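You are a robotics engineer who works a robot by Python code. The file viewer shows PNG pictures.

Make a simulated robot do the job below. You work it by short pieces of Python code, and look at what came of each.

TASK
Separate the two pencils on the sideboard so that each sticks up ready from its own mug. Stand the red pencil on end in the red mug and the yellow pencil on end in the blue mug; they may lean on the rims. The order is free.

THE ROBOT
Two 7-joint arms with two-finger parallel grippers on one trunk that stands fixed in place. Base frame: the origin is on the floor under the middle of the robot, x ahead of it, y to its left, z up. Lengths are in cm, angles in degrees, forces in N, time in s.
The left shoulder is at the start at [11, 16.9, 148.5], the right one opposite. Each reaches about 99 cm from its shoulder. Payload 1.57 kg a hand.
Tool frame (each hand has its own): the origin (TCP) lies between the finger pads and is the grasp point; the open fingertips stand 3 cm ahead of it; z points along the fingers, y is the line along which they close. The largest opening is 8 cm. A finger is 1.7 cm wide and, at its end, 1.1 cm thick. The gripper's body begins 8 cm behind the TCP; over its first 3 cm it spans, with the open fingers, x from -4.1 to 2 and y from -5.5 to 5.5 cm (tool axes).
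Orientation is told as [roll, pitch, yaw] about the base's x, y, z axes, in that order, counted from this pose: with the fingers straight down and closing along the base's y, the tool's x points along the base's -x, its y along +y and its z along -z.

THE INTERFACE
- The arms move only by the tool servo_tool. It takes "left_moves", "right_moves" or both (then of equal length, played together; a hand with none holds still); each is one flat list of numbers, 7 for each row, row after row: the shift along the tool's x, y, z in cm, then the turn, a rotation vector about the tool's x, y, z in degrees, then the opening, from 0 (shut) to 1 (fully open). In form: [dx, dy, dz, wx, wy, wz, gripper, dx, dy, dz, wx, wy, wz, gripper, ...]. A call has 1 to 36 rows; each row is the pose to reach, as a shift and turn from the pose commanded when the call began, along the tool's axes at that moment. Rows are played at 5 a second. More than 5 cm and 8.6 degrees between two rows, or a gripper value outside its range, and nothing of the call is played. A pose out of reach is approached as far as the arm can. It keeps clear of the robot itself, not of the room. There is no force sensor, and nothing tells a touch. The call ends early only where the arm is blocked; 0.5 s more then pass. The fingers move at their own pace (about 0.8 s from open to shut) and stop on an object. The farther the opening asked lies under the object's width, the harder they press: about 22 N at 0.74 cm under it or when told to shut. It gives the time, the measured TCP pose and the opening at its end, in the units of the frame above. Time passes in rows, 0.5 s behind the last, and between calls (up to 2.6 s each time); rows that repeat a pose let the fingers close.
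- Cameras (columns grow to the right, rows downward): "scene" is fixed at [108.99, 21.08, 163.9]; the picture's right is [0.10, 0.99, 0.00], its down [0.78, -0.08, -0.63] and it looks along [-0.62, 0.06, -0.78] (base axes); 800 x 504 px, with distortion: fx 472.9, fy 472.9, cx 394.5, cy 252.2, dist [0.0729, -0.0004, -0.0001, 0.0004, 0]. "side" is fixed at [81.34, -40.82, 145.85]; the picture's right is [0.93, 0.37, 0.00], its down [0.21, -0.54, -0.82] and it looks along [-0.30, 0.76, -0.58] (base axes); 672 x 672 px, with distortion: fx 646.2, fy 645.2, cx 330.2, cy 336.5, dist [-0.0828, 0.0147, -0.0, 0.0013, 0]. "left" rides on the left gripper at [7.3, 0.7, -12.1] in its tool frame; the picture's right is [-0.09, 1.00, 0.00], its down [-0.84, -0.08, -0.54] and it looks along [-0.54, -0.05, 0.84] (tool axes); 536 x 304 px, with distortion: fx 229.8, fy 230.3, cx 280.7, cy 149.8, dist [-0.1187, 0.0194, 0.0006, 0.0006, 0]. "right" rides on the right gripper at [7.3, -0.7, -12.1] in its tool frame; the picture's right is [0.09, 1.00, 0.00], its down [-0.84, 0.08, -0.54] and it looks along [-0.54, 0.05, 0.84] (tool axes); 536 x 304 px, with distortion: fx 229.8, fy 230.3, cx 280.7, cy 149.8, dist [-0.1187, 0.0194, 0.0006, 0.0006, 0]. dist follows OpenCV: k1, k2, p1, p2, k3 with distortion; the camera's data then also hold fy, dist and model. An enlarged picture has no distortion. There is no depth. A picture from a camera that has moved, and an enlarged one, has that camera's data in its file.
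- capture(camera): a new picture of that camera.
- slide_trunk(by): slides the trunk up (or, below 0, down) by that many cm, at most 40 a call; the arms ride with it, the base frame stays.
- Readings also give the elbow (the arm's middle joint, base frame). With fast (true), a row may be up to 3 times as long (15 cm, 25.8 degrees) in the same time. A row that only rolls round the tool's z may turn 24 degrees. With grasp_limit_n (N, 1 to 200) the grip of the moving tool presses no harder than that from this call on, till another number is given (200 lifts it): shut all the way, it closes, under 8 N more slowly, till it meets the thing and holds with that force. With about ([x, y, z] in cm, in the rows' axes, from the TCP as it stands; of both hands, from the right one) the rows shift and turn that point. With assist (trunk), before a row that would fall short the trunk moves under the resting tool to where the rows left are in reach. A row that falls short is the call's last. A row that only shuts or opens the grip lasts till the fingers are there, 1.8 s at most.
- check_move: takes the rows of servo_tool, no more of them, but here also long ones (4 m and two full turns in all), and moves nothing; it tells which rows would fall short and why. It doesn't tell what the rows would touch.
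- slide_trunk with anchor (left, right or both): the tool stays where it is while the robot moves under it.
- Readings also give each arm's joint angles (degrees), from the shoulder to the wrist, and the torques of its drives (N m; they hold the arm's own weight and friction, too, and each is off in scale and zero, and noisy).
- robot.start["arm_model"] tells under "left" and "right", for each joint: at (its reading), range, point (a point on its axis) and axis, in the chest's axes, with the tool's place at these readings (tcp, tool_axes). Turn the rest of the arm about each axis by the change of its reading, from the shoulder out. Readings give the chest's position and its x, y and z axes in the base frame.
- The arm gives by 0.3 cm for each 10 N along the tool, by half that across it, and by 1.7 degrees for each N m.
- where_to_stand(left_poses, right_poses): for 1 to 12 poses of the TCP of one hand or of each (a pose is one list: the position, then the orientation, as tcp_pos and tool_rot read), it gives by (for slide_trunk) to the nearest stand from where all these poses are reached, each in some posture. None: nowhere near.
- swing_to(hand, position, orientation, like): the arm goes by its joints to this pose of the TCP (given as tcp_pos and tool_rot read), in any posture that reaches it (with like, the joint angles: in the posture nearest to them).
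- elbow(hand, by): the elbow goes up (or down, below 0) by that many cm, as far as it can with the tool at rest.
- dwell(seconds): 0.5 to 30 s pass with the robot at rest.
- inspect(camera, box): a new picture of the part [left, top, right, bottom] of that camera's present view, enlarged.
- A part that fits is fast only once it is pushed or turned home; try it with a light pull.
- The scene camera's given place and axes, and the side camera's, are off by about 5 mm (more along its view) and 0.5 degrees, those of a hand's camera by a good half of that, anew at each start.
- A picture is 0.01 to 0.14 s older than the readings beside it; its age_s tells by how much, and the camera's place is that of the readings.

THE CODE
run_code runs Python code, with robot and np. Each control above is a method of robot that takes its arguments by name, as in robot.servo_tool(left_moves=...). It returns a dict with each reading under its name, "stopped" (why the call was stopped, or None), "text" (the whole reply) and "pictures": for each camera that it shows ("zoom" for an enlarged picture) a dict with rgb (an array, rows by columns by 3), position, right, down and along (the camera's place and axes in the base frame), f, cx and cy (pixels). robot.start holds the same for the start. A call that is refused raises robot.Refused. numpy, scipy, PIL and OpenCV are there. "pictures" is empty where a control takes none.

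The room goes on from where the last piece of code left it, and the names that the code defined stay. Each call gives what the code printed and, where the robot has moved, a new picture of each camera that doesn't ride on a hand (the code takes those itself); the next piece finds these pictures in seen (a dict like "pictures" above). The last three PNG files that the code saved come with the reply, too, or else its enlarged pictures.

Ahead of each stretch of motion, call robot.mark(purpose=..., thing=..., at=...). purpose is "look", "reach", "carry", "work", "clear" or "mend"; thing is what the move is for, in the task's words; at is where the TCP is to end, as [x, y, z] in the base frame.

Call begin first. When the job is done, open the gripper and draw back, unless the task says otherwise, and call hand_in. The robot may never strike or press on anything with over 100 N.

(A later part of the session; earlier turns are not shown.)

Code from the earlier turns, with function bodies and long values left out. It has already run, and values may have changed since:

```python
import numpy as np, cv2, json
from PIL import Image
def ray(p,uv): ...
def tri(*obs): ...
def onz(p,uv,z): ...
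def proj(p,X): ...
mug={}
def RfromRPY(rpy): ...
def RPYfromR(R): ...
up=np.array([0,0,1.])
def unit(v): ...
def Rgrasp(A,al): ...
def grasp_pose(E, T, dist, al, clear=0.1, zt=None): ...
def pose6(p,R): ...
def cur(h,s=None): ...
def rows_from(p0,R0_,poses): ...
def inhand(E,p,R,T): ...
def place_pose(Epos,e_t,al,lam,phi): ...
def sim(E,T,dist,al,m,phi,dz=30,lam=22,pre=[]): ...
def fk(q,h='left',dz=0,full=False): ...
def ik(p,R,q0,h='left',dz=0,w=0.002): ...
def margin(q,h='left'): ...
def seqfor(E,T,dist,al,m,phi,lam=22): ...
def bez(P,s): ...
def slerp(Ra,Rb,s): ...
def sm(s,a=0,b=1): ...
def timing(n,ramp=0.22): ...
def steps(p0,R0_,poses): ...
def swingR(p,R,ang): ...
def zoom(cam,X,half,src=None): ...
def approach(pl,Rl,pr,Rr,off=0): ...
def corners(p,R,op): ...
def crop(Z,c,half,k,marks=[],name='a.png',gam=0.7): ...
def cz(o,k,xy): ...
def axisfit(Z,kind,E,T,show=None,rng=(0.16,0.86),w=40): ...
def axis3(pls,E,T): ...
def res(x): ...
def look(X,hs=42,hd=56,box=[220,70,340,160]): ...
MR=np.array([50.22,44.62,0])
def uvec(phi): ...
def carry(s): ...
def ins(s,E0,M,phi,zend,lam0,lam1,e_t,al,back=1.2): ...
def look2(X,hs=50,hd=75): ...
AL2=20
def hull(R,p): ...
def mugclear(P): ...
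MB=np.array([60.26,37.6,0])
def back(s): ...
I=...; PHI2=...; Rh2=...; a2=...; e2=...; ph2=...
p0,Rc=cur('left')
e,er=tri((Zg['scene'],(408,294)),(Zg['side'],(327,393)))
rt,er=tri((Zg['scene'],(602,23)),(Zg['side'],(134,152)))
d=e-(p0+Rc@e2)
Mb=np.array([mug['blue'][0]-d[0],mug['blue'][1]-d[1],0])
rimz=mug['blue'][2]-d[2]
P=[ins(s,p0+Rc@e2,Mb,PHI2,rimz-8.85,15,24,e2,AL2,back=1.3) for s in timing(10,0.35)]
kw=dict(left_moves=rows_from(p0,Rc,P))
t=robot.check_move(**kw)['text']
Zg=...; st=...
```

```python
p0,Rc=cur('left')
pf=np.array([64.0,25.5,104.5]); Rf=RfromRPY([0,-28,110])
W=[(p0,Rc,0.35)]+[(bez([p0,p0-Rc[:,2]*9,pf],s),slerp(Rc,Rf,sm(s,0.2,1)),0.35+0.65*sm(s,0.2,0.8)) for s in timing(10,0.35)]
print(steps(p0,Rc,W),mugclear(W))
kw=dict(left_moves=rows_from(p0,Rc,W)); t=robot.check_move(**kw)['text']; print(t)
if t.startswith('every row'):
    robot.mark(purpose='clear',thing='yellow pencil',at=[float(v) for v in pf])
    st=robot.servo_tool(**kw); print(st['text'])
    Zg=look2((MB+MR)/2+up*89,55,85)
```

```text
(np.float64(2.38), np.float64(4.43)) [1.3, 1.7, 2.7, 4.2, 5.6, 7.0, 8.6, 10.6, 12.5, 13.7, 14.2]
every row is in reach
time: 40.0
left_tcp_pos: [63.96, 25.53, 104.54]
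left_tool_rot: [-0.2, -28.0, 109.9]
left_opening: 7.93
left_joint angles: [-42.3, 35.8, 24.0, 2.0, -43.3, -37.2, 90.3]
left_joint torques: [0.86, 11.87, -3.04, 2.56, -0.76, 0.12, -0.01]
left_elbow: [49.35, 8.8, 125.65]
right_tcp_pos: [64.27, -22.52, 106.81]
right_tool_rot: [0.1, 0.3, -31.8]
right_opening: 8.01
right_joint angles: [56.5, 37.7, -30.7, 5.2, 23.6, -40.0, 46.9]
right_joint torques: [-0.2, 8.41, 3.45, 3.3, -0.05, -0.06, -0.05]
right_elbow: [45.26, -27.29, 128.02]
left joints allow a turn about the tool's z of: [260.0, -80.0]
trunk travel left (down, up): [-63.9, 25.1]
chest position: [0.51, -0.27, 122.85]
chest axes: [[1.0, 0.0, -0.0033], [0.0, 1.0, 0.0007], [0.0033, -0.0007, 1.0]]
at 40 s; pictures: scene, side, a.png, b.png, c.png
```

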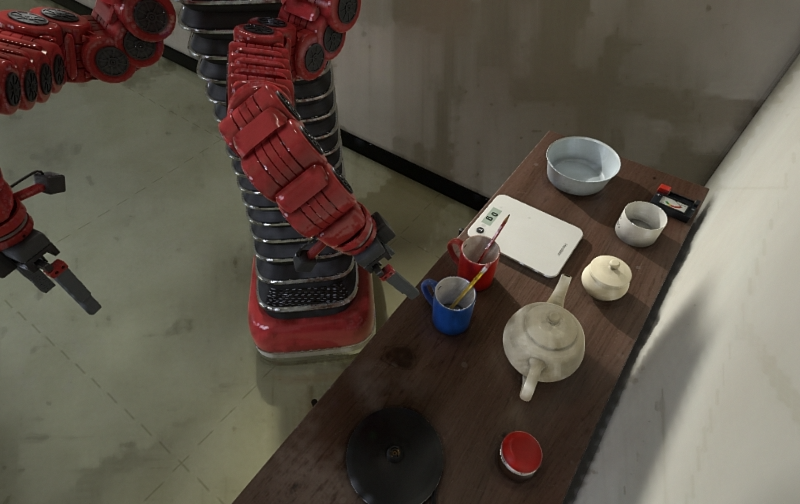

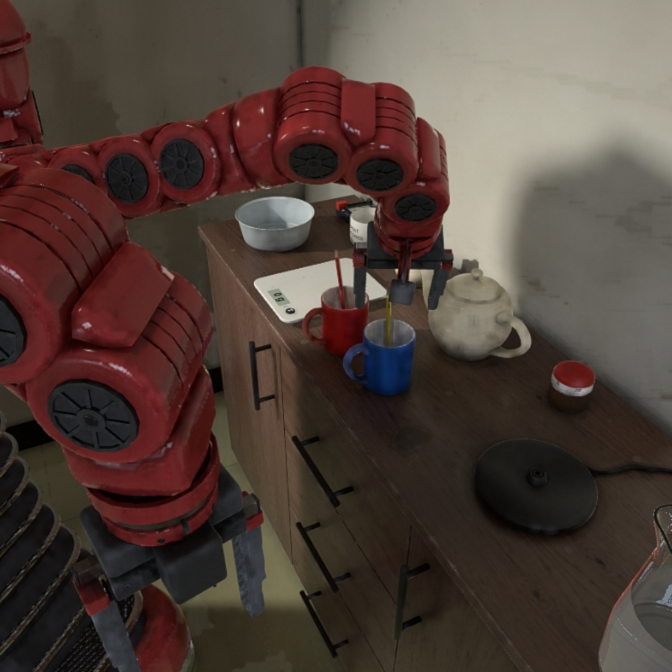

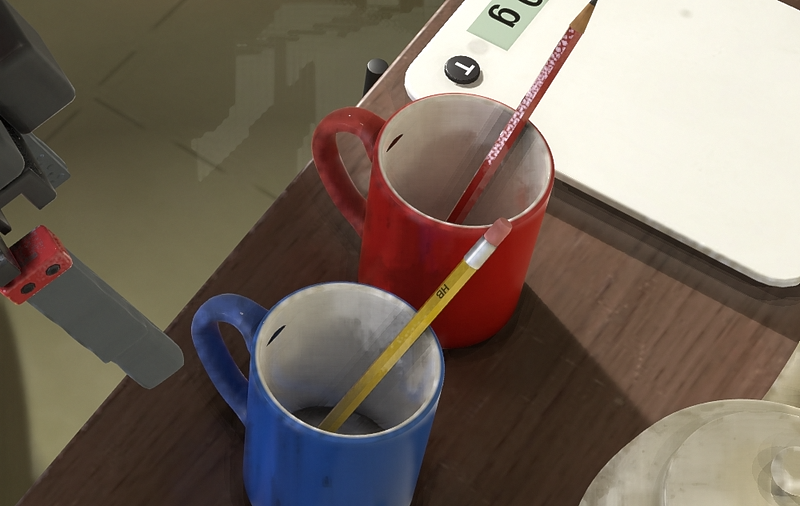

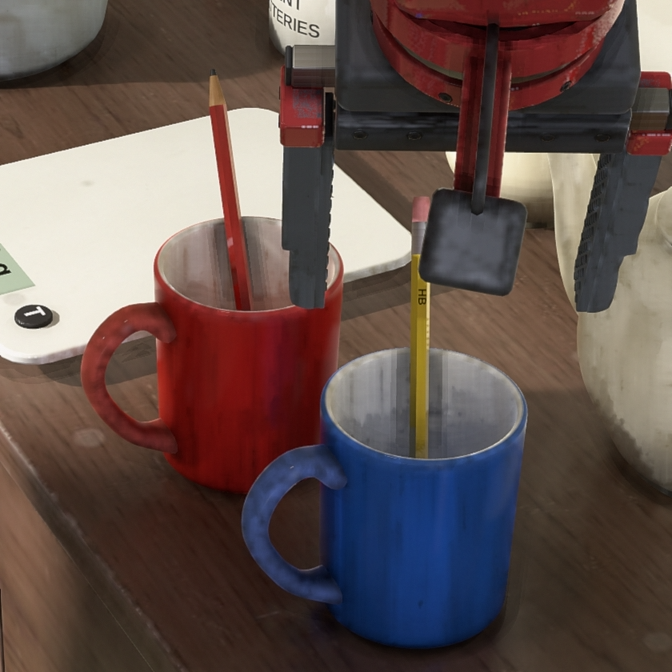

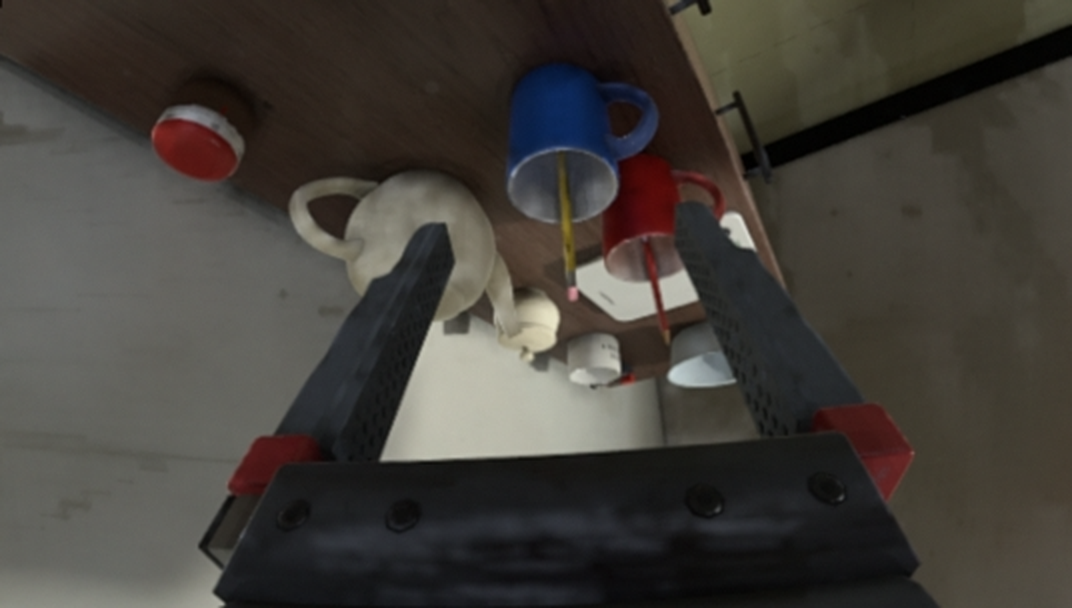

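```python
yt,er=tri((Zg['scene'],(505,223)),(Zg['side'],(423,200))); print('yellow top',yt,er,'lean',np.degrees(np.arctan2(np.hypot(*(yt[:2]-mug['blue'][:2]))-3.1,yt[2]-89.14)))
print('red tip now at side px',proj(Zg['side'],rt),'seen (213,70)')
Z2_=zoom('scene',(MB+MR)/2+up*89,55)
now=robot.capture(camera='scene')['pictures']['scene']['rgb']; s0=robot.start['pictures']['scene']['rgb']
Image.fromarray(Z2_['rgb']).save('a.png')
Image.fromarray(((now.astype(int)+s0)//2).astype(np.uint8)[100:,300:740]).resize((880,808),Image.LANCZOS).save('b.png')
```

```text
yellow top [57.75 44.05 94.3 ] [0.1, 0.1] lean 35.24305673502015
red tip now at side px [[215.3   73.13]] seen (213,70)
at 40 s; pictures: a.png, b.png
```

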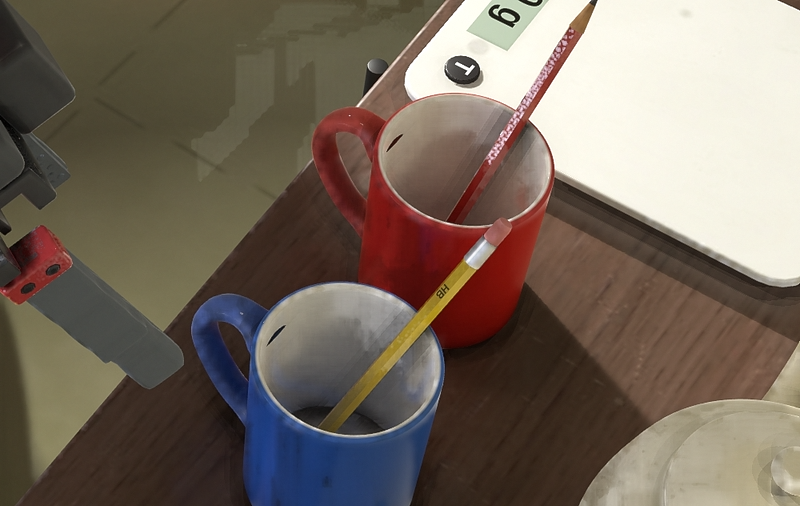

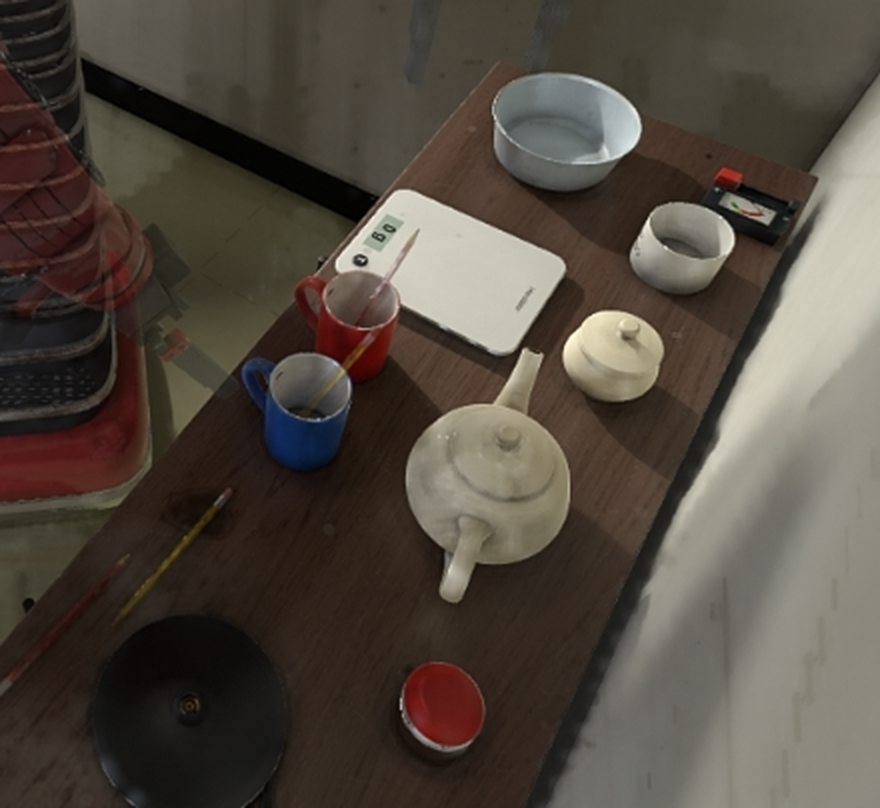

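Request:
hand_in()

```text
Handed in.
```

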